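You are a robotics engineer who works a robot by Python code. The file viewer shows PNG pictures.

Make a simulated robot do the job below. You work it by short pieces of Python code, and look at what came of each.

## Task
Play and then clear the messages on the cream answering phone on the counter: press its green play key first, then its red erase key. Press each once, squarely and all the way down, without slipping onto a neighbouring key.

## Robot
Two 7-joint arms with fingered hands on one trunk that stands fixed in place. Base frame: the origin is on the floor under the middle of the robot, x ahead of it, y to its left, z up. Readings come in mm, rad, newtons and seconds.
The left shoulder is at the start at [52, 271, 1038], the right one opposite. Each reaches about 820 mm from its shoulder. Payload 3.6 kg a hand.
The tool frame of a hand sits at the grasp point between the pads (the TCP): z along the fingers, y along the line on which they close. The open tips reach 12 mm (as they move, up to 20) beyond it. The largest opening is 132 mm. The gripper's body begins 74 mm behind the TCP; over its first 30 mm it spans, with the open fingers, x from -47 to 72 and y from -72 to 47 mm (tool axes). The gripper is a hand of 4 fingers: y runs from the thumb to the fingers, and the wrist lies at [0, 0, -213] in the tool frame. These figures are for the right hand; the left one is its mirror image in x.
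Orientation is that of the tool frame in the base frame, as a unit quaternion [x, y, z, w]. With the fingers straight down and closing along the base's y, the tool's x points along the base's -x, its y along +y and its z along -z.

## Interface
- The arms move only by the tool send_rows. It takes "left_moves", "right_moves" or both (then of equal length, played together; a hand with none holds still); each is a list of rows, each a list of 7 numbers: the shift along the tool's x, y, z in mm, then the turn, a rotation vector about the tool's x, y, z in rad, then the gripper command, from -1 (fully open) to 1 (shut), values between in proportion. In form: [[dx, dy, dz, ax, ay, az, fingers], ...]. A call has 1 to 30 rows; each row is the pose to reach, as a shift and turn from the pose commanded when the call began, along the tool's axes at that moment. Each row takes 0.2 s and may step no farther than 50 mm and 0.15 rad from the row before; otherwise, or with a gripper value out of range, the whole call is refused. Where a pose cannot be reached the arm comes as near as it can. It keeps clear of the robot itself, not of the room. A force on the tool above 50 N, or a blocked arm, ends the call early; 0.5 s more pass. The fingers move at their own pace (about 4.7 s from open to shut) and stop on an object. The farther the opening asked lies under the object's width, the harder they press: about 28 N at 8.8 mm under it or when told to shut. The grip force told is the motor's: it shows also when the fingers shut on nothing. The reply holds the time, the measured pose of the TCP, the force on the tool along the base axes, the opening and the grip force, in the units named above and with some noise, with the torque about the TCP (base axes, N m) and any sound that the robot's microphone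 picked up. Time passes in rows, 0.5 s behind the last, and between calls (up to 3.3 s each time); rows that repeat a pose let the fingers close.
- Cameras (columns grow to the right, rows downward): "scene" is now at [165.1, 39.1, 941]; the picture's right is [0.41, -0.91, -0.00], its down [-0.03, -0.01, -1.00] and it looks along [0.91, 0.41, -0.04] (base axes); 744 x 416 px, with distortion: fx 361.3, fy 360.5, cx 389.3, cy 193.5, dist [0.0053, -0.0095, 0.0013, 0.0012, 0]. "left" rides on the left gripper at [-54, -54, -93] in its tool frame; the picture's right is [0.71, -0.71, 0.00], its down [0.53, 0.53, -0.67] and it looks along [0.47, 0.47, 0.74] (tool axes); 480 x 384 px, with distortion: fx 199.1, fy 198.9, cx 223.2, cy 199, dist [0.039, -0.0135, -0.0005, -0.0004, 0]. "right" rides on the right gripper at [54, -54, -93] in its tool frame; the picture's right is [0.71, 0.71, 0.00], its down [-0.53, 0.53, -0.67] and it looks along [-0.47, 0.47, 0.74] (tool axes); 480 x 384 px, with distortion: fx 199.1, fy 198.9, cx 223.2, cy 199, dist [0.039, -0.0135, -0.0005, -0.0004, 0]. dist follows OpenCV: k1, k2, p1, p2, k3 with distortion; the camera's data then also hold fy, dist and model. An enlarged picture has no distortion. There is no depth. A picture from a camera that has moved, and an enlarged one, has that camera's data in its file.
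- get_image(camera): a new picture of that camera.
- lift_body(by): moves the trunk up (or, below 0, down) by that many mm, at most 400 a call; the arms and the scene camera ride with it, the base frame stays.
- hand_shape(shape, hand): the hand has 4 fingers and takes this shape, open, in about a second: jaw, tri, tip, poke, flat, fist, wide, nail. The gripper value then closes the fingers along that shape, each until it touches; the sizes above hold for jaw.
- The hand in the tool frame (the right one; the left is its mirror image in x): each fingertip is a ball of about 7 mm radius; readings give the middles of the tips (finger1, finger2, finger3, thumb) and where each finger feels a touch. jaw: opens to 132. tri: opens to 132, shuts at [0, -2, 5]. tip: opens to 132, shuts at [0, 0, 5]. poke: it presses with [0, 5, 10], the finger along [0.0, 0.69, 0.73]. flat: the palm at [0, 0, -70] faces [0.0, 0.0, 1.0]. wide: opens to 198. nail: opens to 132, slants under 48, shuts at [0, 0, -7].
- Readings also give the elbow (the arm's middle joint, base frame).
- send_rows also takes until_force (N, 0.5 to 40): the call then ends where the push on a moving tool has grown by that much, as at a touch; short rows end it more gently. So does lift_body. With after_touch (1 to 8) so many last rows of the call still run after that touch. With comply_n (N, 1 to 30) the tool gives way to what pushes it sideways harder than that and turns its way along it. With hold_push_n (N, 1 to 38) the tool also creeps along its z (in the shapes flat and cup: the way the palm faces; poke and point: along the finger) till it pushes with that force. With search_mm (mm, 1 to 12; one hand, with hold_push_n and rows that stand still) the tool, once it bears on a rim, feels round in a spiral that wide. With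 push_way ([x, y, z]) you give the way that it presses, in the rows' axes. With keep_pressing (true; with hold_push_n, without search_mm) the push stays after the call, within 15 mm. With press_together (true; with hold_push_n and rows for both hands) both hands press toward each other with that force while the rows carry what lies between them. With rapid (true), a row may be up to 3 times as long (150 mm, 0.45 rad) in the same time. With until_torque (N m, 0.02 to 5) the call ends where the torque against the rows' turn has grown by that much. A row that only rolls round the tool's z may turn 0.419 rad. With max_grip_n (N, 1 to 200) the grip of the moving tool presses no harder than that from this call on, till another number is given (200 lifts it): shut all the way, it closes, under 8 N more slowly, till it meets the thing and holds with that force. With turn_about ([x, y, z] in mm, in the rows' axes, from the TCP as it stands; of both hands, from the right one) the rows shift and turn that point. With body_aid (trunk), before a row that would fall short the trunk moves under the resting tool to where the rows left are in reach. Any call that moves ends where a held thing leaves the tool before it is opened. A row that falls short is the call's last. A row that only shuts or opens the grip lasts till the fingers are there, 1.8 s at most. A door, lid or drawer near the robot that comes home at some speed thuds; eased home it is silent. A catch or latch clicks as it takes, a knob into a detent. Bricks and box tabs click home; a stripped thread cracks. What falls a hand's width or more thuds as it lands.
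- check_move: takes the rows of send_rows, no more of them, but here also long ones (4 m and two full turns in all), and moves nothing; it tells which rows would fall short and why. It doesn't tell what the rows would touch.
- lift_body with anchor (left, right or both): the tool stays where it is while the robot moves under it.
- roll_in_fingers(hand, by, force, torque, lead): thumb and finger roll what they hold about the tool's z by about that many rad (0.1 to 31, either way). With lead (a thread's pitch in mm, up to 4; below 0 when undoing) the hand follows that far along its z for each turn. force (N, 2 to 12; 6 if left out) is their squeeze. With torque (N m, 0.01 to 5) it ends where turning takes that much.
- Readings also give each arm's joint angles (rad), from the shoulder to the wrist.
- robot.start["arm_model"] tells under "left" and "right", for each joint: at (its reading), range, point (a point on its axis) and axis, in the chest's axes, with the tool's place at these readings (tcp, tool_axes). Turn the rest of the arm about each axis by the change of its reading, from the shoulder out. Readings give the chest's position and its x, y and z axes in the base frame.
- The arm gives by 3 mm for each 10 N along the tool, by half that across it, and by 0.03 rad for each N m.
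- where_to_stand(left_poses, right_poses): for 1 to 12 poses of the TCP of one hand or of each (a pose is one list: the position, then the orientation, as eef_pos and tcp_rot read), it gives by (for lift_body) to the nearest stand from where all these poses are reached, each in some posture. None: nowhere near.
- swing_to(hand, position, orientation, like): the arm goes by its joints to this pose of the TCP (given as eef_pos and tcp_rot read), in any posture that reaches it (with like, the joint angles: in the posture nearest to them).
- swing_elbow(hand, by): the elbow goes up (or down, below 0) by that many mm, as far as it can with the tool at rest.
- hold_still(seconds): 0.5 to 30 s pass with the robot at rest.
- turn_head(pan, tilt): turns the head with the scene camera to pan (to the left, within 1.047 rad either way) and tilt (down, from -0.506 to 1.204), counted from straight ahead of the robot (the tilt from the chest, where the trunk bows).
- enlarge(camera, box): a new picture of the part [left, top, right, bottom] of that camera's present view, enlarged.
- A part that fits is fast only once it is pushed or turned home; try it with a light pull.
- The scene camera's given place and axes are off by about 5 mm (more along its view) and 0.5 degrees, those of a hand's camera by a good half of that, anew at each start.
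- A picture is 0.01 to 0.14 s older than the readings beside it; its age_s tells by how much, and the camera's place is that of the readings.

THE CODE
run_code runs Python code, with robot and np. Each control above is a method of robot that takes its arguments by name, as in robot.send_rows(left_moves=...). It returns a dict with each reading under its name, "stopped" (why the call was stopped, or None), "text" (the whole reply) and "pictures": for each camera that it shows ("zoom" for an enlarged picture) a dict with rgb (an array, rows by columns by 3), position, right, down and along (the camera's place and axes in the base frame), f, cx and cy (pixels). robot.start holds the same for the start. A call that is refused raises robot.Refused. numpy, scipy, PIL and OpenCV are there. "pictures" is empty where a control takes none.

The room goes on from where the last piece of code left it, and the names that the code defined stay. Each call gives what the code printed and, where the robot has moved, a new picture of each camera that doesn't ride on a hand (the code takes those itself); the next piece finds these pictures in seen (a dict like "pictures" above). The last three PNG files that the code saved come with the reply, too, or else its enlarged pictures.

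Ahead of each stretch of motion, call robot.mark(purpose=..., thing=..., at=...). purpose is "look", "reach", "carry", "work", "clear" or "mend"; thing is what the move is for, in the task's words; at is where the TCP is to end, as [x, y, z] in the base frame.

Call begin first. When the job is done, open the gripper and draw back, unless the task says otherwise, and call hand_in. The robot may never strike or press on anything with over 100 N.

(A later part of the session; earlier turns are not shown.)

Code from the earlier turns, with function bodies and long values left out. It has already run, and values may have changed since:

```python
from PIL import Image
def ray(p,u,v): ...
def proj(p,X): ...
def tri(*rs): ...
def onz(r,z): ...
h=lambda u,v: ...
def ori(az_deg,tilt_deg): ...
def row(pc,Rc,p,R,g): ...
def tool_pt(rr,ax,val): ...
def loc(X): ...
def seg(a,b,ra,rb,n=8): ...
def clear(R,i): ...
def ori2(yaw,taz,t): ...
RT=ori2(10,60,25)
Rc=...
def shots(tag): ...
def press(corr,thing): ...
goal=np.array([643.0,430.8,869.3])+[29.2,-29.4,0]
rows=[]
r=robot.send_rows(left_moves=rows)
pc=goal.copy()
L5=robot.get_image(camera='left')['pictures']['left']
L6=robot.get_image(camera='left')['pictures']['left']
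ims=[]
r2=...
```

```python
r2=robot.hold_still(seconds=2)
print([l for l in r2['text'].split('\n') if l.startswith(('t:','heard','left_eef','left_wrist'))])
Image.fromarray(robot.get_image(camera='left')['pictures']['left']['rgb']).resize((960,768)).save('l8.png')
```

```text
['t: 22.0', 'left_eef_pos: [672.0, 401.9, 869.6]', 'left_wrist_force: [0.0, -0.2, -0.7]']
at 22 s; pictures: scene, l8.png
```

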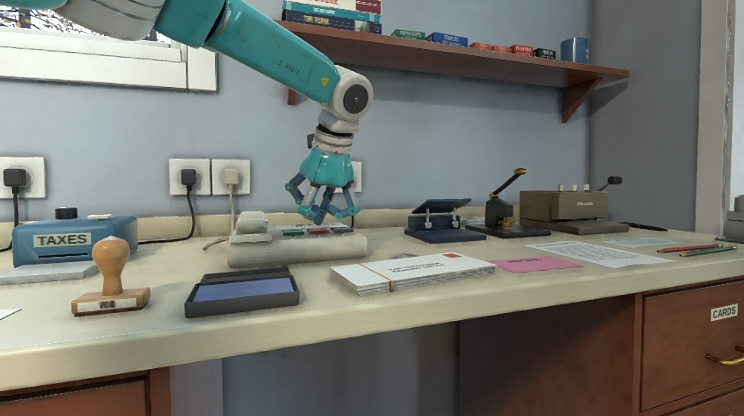

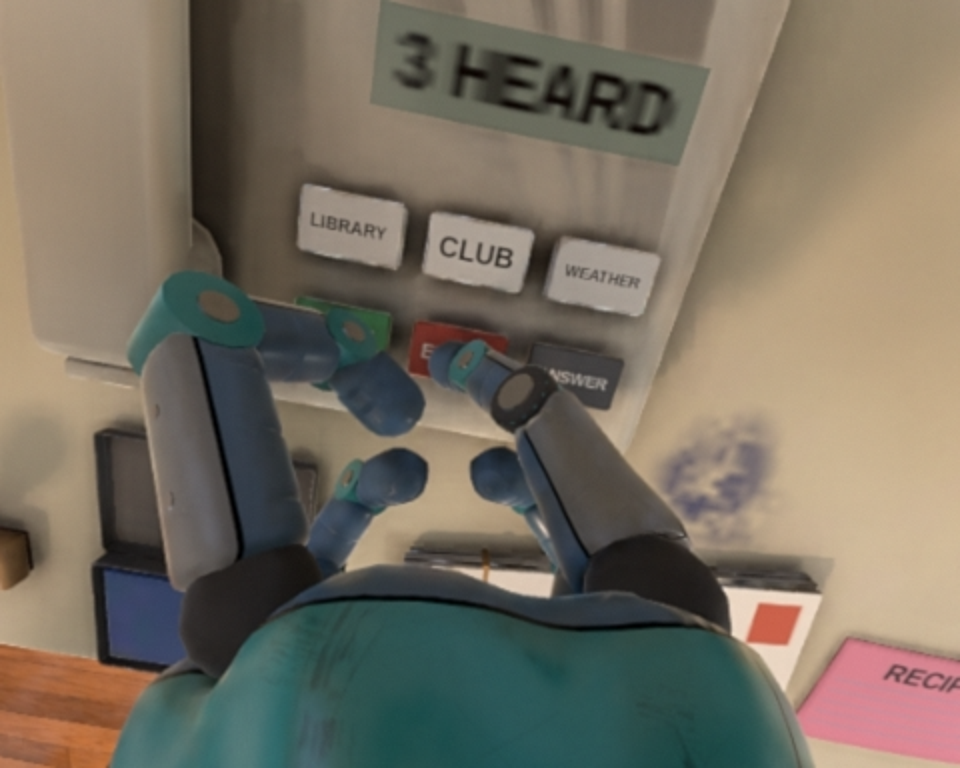

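```python
dz=[2.5,5,6.5]+list(np.arange(7.75,23,1.25))
rows=[row(pc,Rc,pc+[0.2,-0.2,-z_],RT,-1) for z_ in dz]
rows.append(row(pc,Rc,pc+[0.2,-0.2,1],RT,-1))
robot.mark(purpose='work',thing='red erase key',at=[float(v) for v in pc+[0.2,-0.2,-11]])
r=robot.send_rows(left_moves=rows,until_force=8,after_touch=1);print(r['text']);print(r['stopped'])
zl9,zs9,zr9=shots(9)
Image.fromarray(robot.get_image(camera='left')['pictures']['left']['rgb']).resize((960,768)).save('l9.png')
```

```text
t: 25.4
left_eef_pos: [670.4, 398.9, 881.9]
left_tcp_rot: [0.749, -0.627, -0.038, -0.211]
left_wrist_force: [0.3, 0.4, 0.2]
left_torque: [0.02, 0.02, 0.01]
left_grip_width: 0.1
left_grip_force: 0.0
left_shape: poke
left_fingertips: [[-19.2, 0.7, -26.9], [0.0, 19.3, -27.1], [18.9, -0.2, -26.6], [0.6, 0.1, 5.0]]
left_joint angles: [1.955, 0.836, -2.079, 0.916, -1.311, 1.265, 0.565]
left_elbow: [345.9, 382.9, 1120.5]
right_eef_pos: [289.9, 21.7, 1127.4]
right_tcp_rot: [-0.001, 1.0, -0.001, 0.0]
right_wrist_force: [-0.1, 0.0, -0.2]
right_torque: [0.0, 0.01, 0.02]
right_grip_width: 131.5
right_grip_force: 0.1
right_shape: jaw
right_fingertips: [[71.3, -0.4, 4.9], [0.4, 72.6, 4.6], [-71.8, 0.2, 4.8], [0.1, -72.9, 5.5]]
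right_joint angles: [2.227, 0.436, -0.846, 1.471, 2.138, -2.012, 0.218]
right_elbow: [317.4, -231.5, 1206.8]
left joints allow a turn about the tool's z of: [3.491, -2.443]
a touch in row 11; it went on from row 17
trunk travel left (down, up): [-279.0, 397.0]
chest position: [24.1, 1.0, 1001.6]
chest axes: [[0.9936, 0.0, -0.1134], [0.0, 1.0, -0.0001], [0.1134, 0.0001, 0.9936]]
head pan, tilt: [0.426, 0.037]
heard: click
None
at 25 s; pictures: scene, zs9.png, zr9.png, l9.png
```

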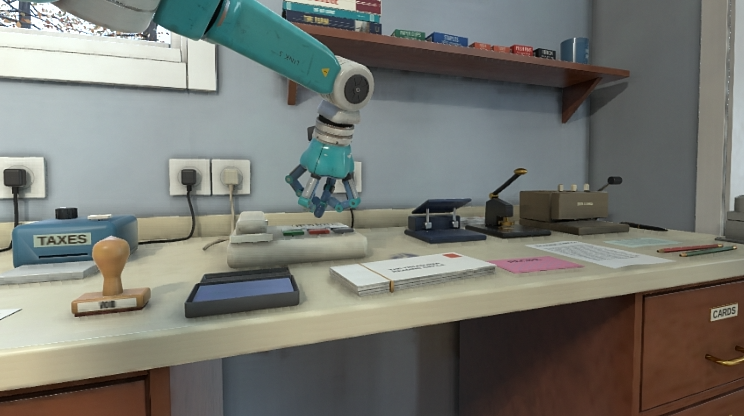

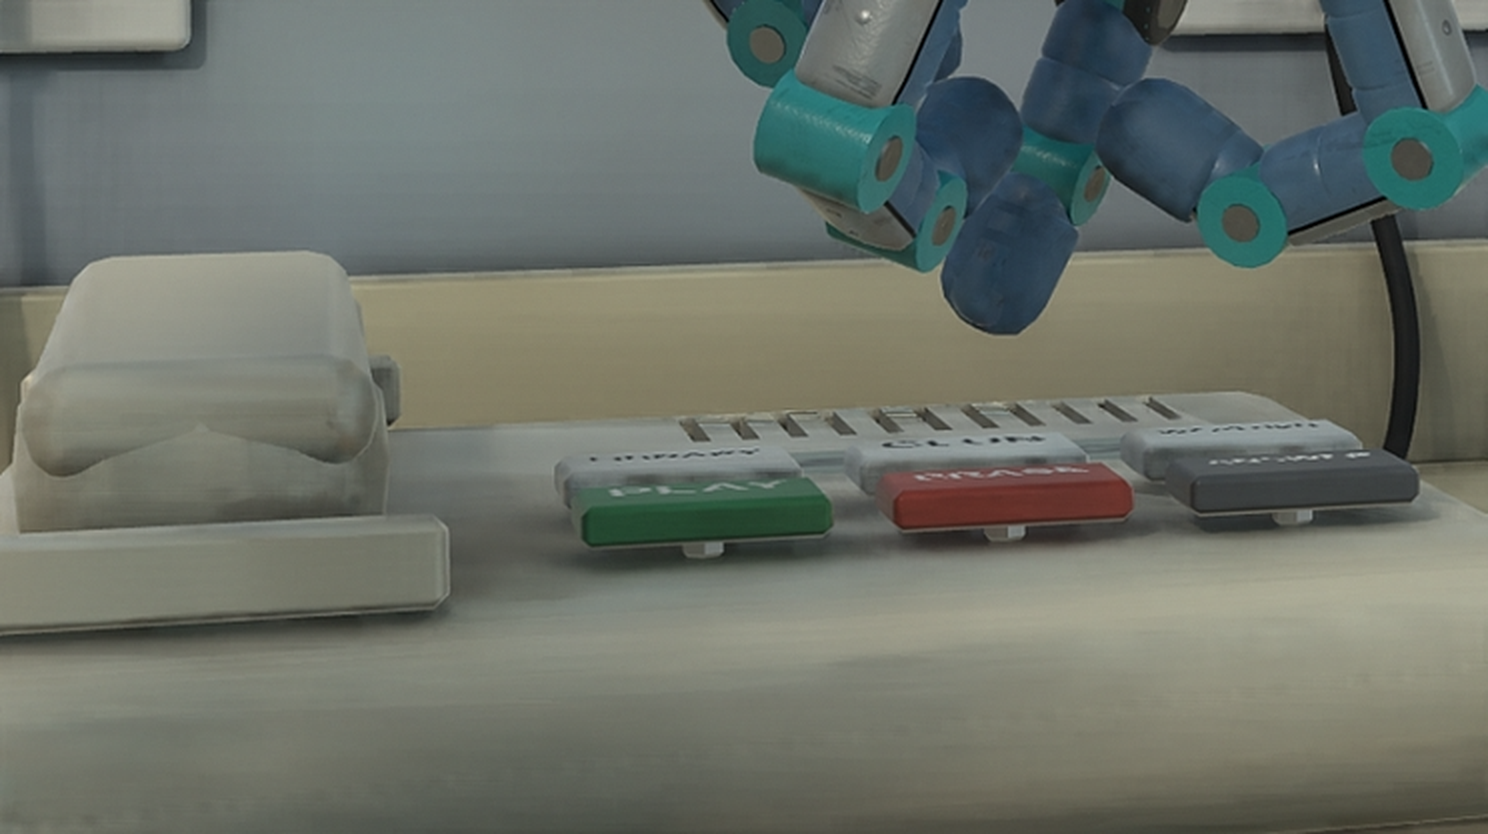

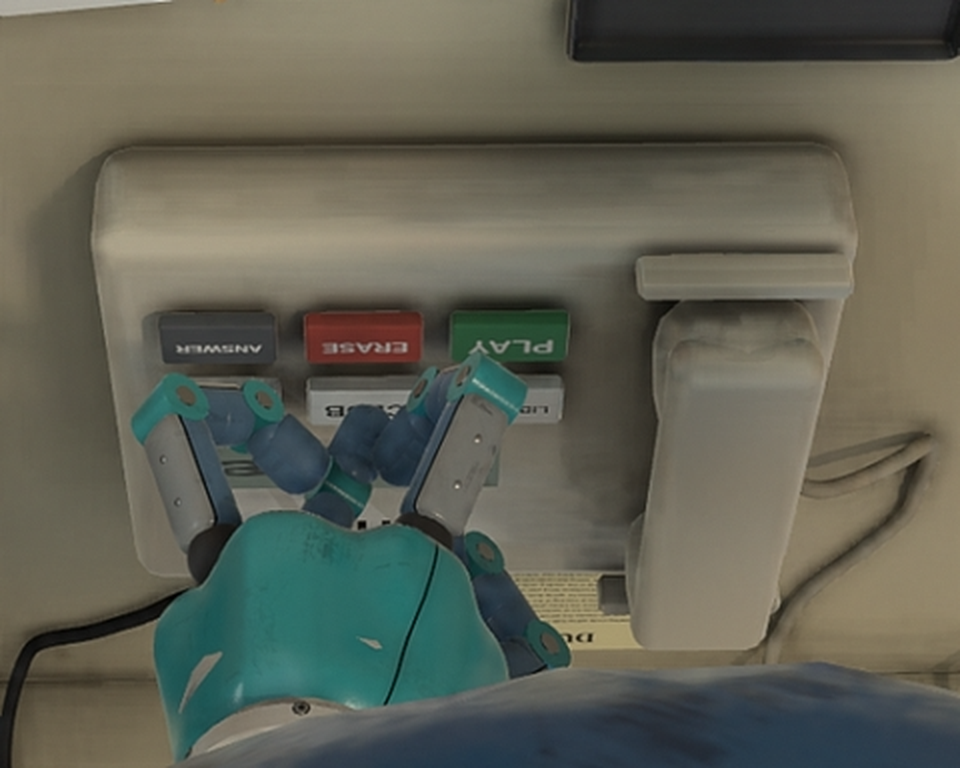

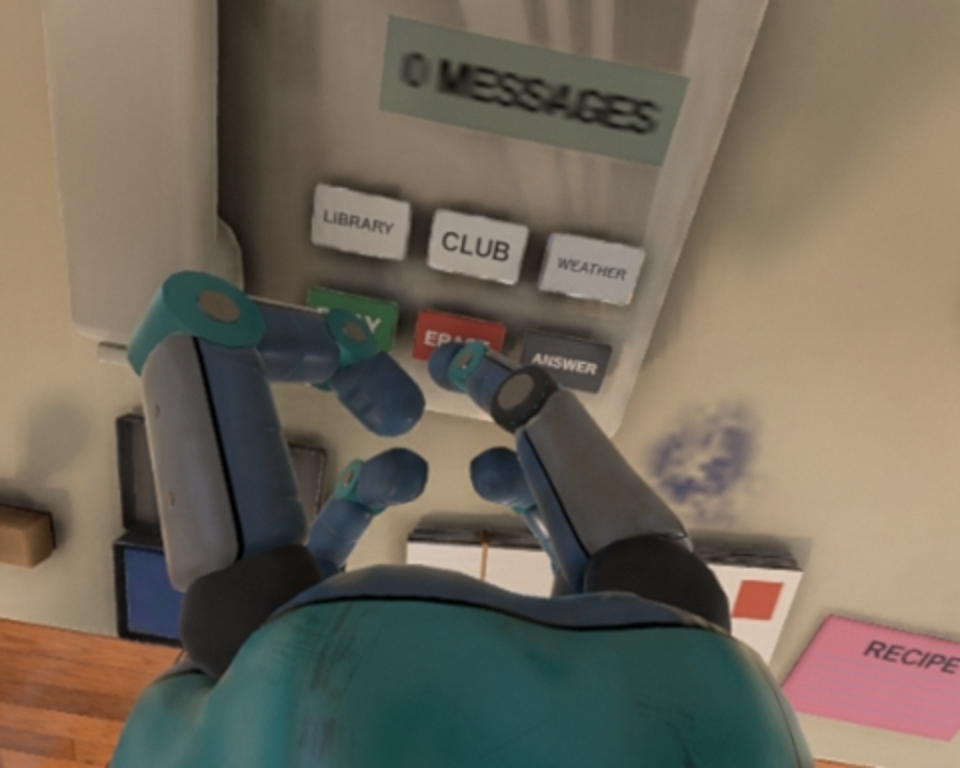

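```python
pc=np.array(r['left_eef_pos'],float)
goal=np.array([520,375,1030.]);ctrl=pc+[-15,-3,100]
n=10;rows=[]
for i in range(1,n+1):
    u=i/n;t=3*u*u-2*u**3
    rows.append(row(pc,Rc,(1-t)**2*pc+2*t*(1-t)*ctrl+t*t*goal,RT,-1))
c=robot.check_move(left_moves=rows);print(c['text'])
if c['text'].startswith('every'):
    robot.mark(purpose='clear',thing='answering phone',at=[float(v) for v in goal])
    r=robot.send_rows(left_moves=rows);print(r['stopped'],[l for l in r['text'].split('\n') if l.startswith('heard')])
    r=robot.hand_shape(shape='jaw',hand='left');print(r['text'])
    c=robot.enlarge(camera='right',box=[192,232,272,296])['pictures']['zoom']
    Image.fromarray(c['rgb']).resize((960,768),Image.LANCZOS).save('zr10.png')
```

```text
every row is in reach
left fingertips at the last pose, as now bent (base frame): [[511.0, 386.0, 1061.0], [497.0, 366.0, 1049.0], [519.0, 351.0, 1048.0], [522.0, 380.0, 1025.0]]
None []
t: 28.6
left_eef_pos: [521.7, 379.5, 1029.3]
left_tcp_rot: [0.749, -0.627, -0.038, -0.212]
left_wrist_force: [0.3, -0.8, -0.3]
left_torque: [-0.04, 0.03, 0.03]
left_grip_width: 130.6
left_grip_force: 0.0
left_shape: jaw
left_fingertips: [[-71.1, 0.3, 6.7], [-0.1, 71.1, 5.9], [72.2, -0.3, 6.6], [-0.2, -69.8, 6.7]]
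left_joint angles: [2.442, 1.225, -2.094, 1.607, -1.325, 1.546, 0.819]
left_elbow: [226.0, 450.7, 1224.6]
right_eef_pos: [289.8, 21.6, 1127.3]
right_tcp_rot: [-0.001, 1.0, -0.001, 0.0]
right_wrist_force: [-0.6, -0.3, -0.3]
right_torque: [-0.03, -0.02, -0.03]
right_grip_width: 131.5
right_grip_force: 0.0
right_shape: jaw
right_fingertips: [[71.3, -0.4, 4.9], [0.4, 72.6, 4.6], [-71.8, 0.2, 4.8], [0.1, -72.9, 5.5]]
right_joint angles: [2.227, 0.436, -0.846, 1.471, 2.138, -2.012, 0.218]
right_elbow: [318.5, -233.7, 1203.7]
trunk travel left (down, up): [-279.0, 397.0]
chest position: [24.0, 0.9, 1001.6]
chest axes: [[0.9936, 0.0, -0.1132], [0.0, 1.0, 0.0], [0.1132, 0.0, 0.9936]]
head pan, tilt: [0.426, 0.037]
at 29 s; pictures: scene, zr10.png
```

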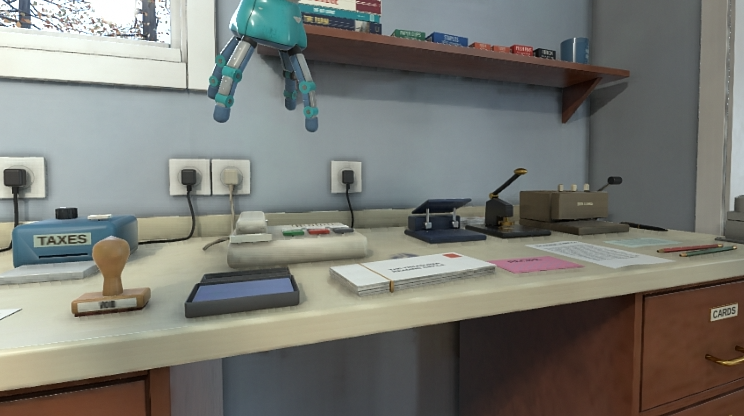

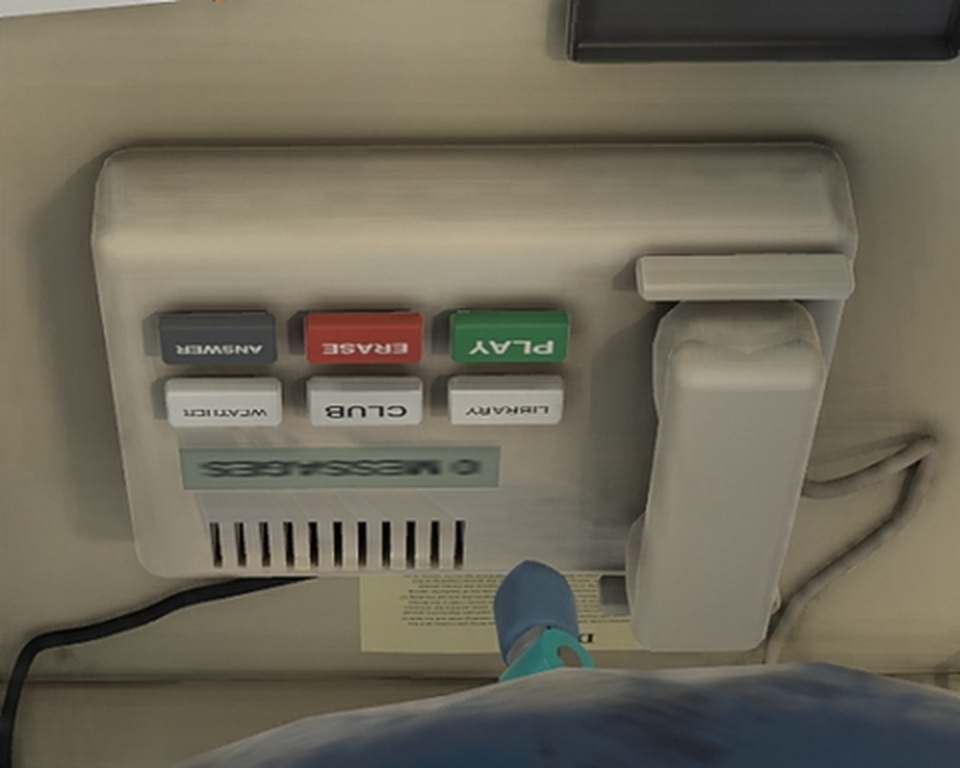

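Request:
hand_in()

```text
Handed in.
```

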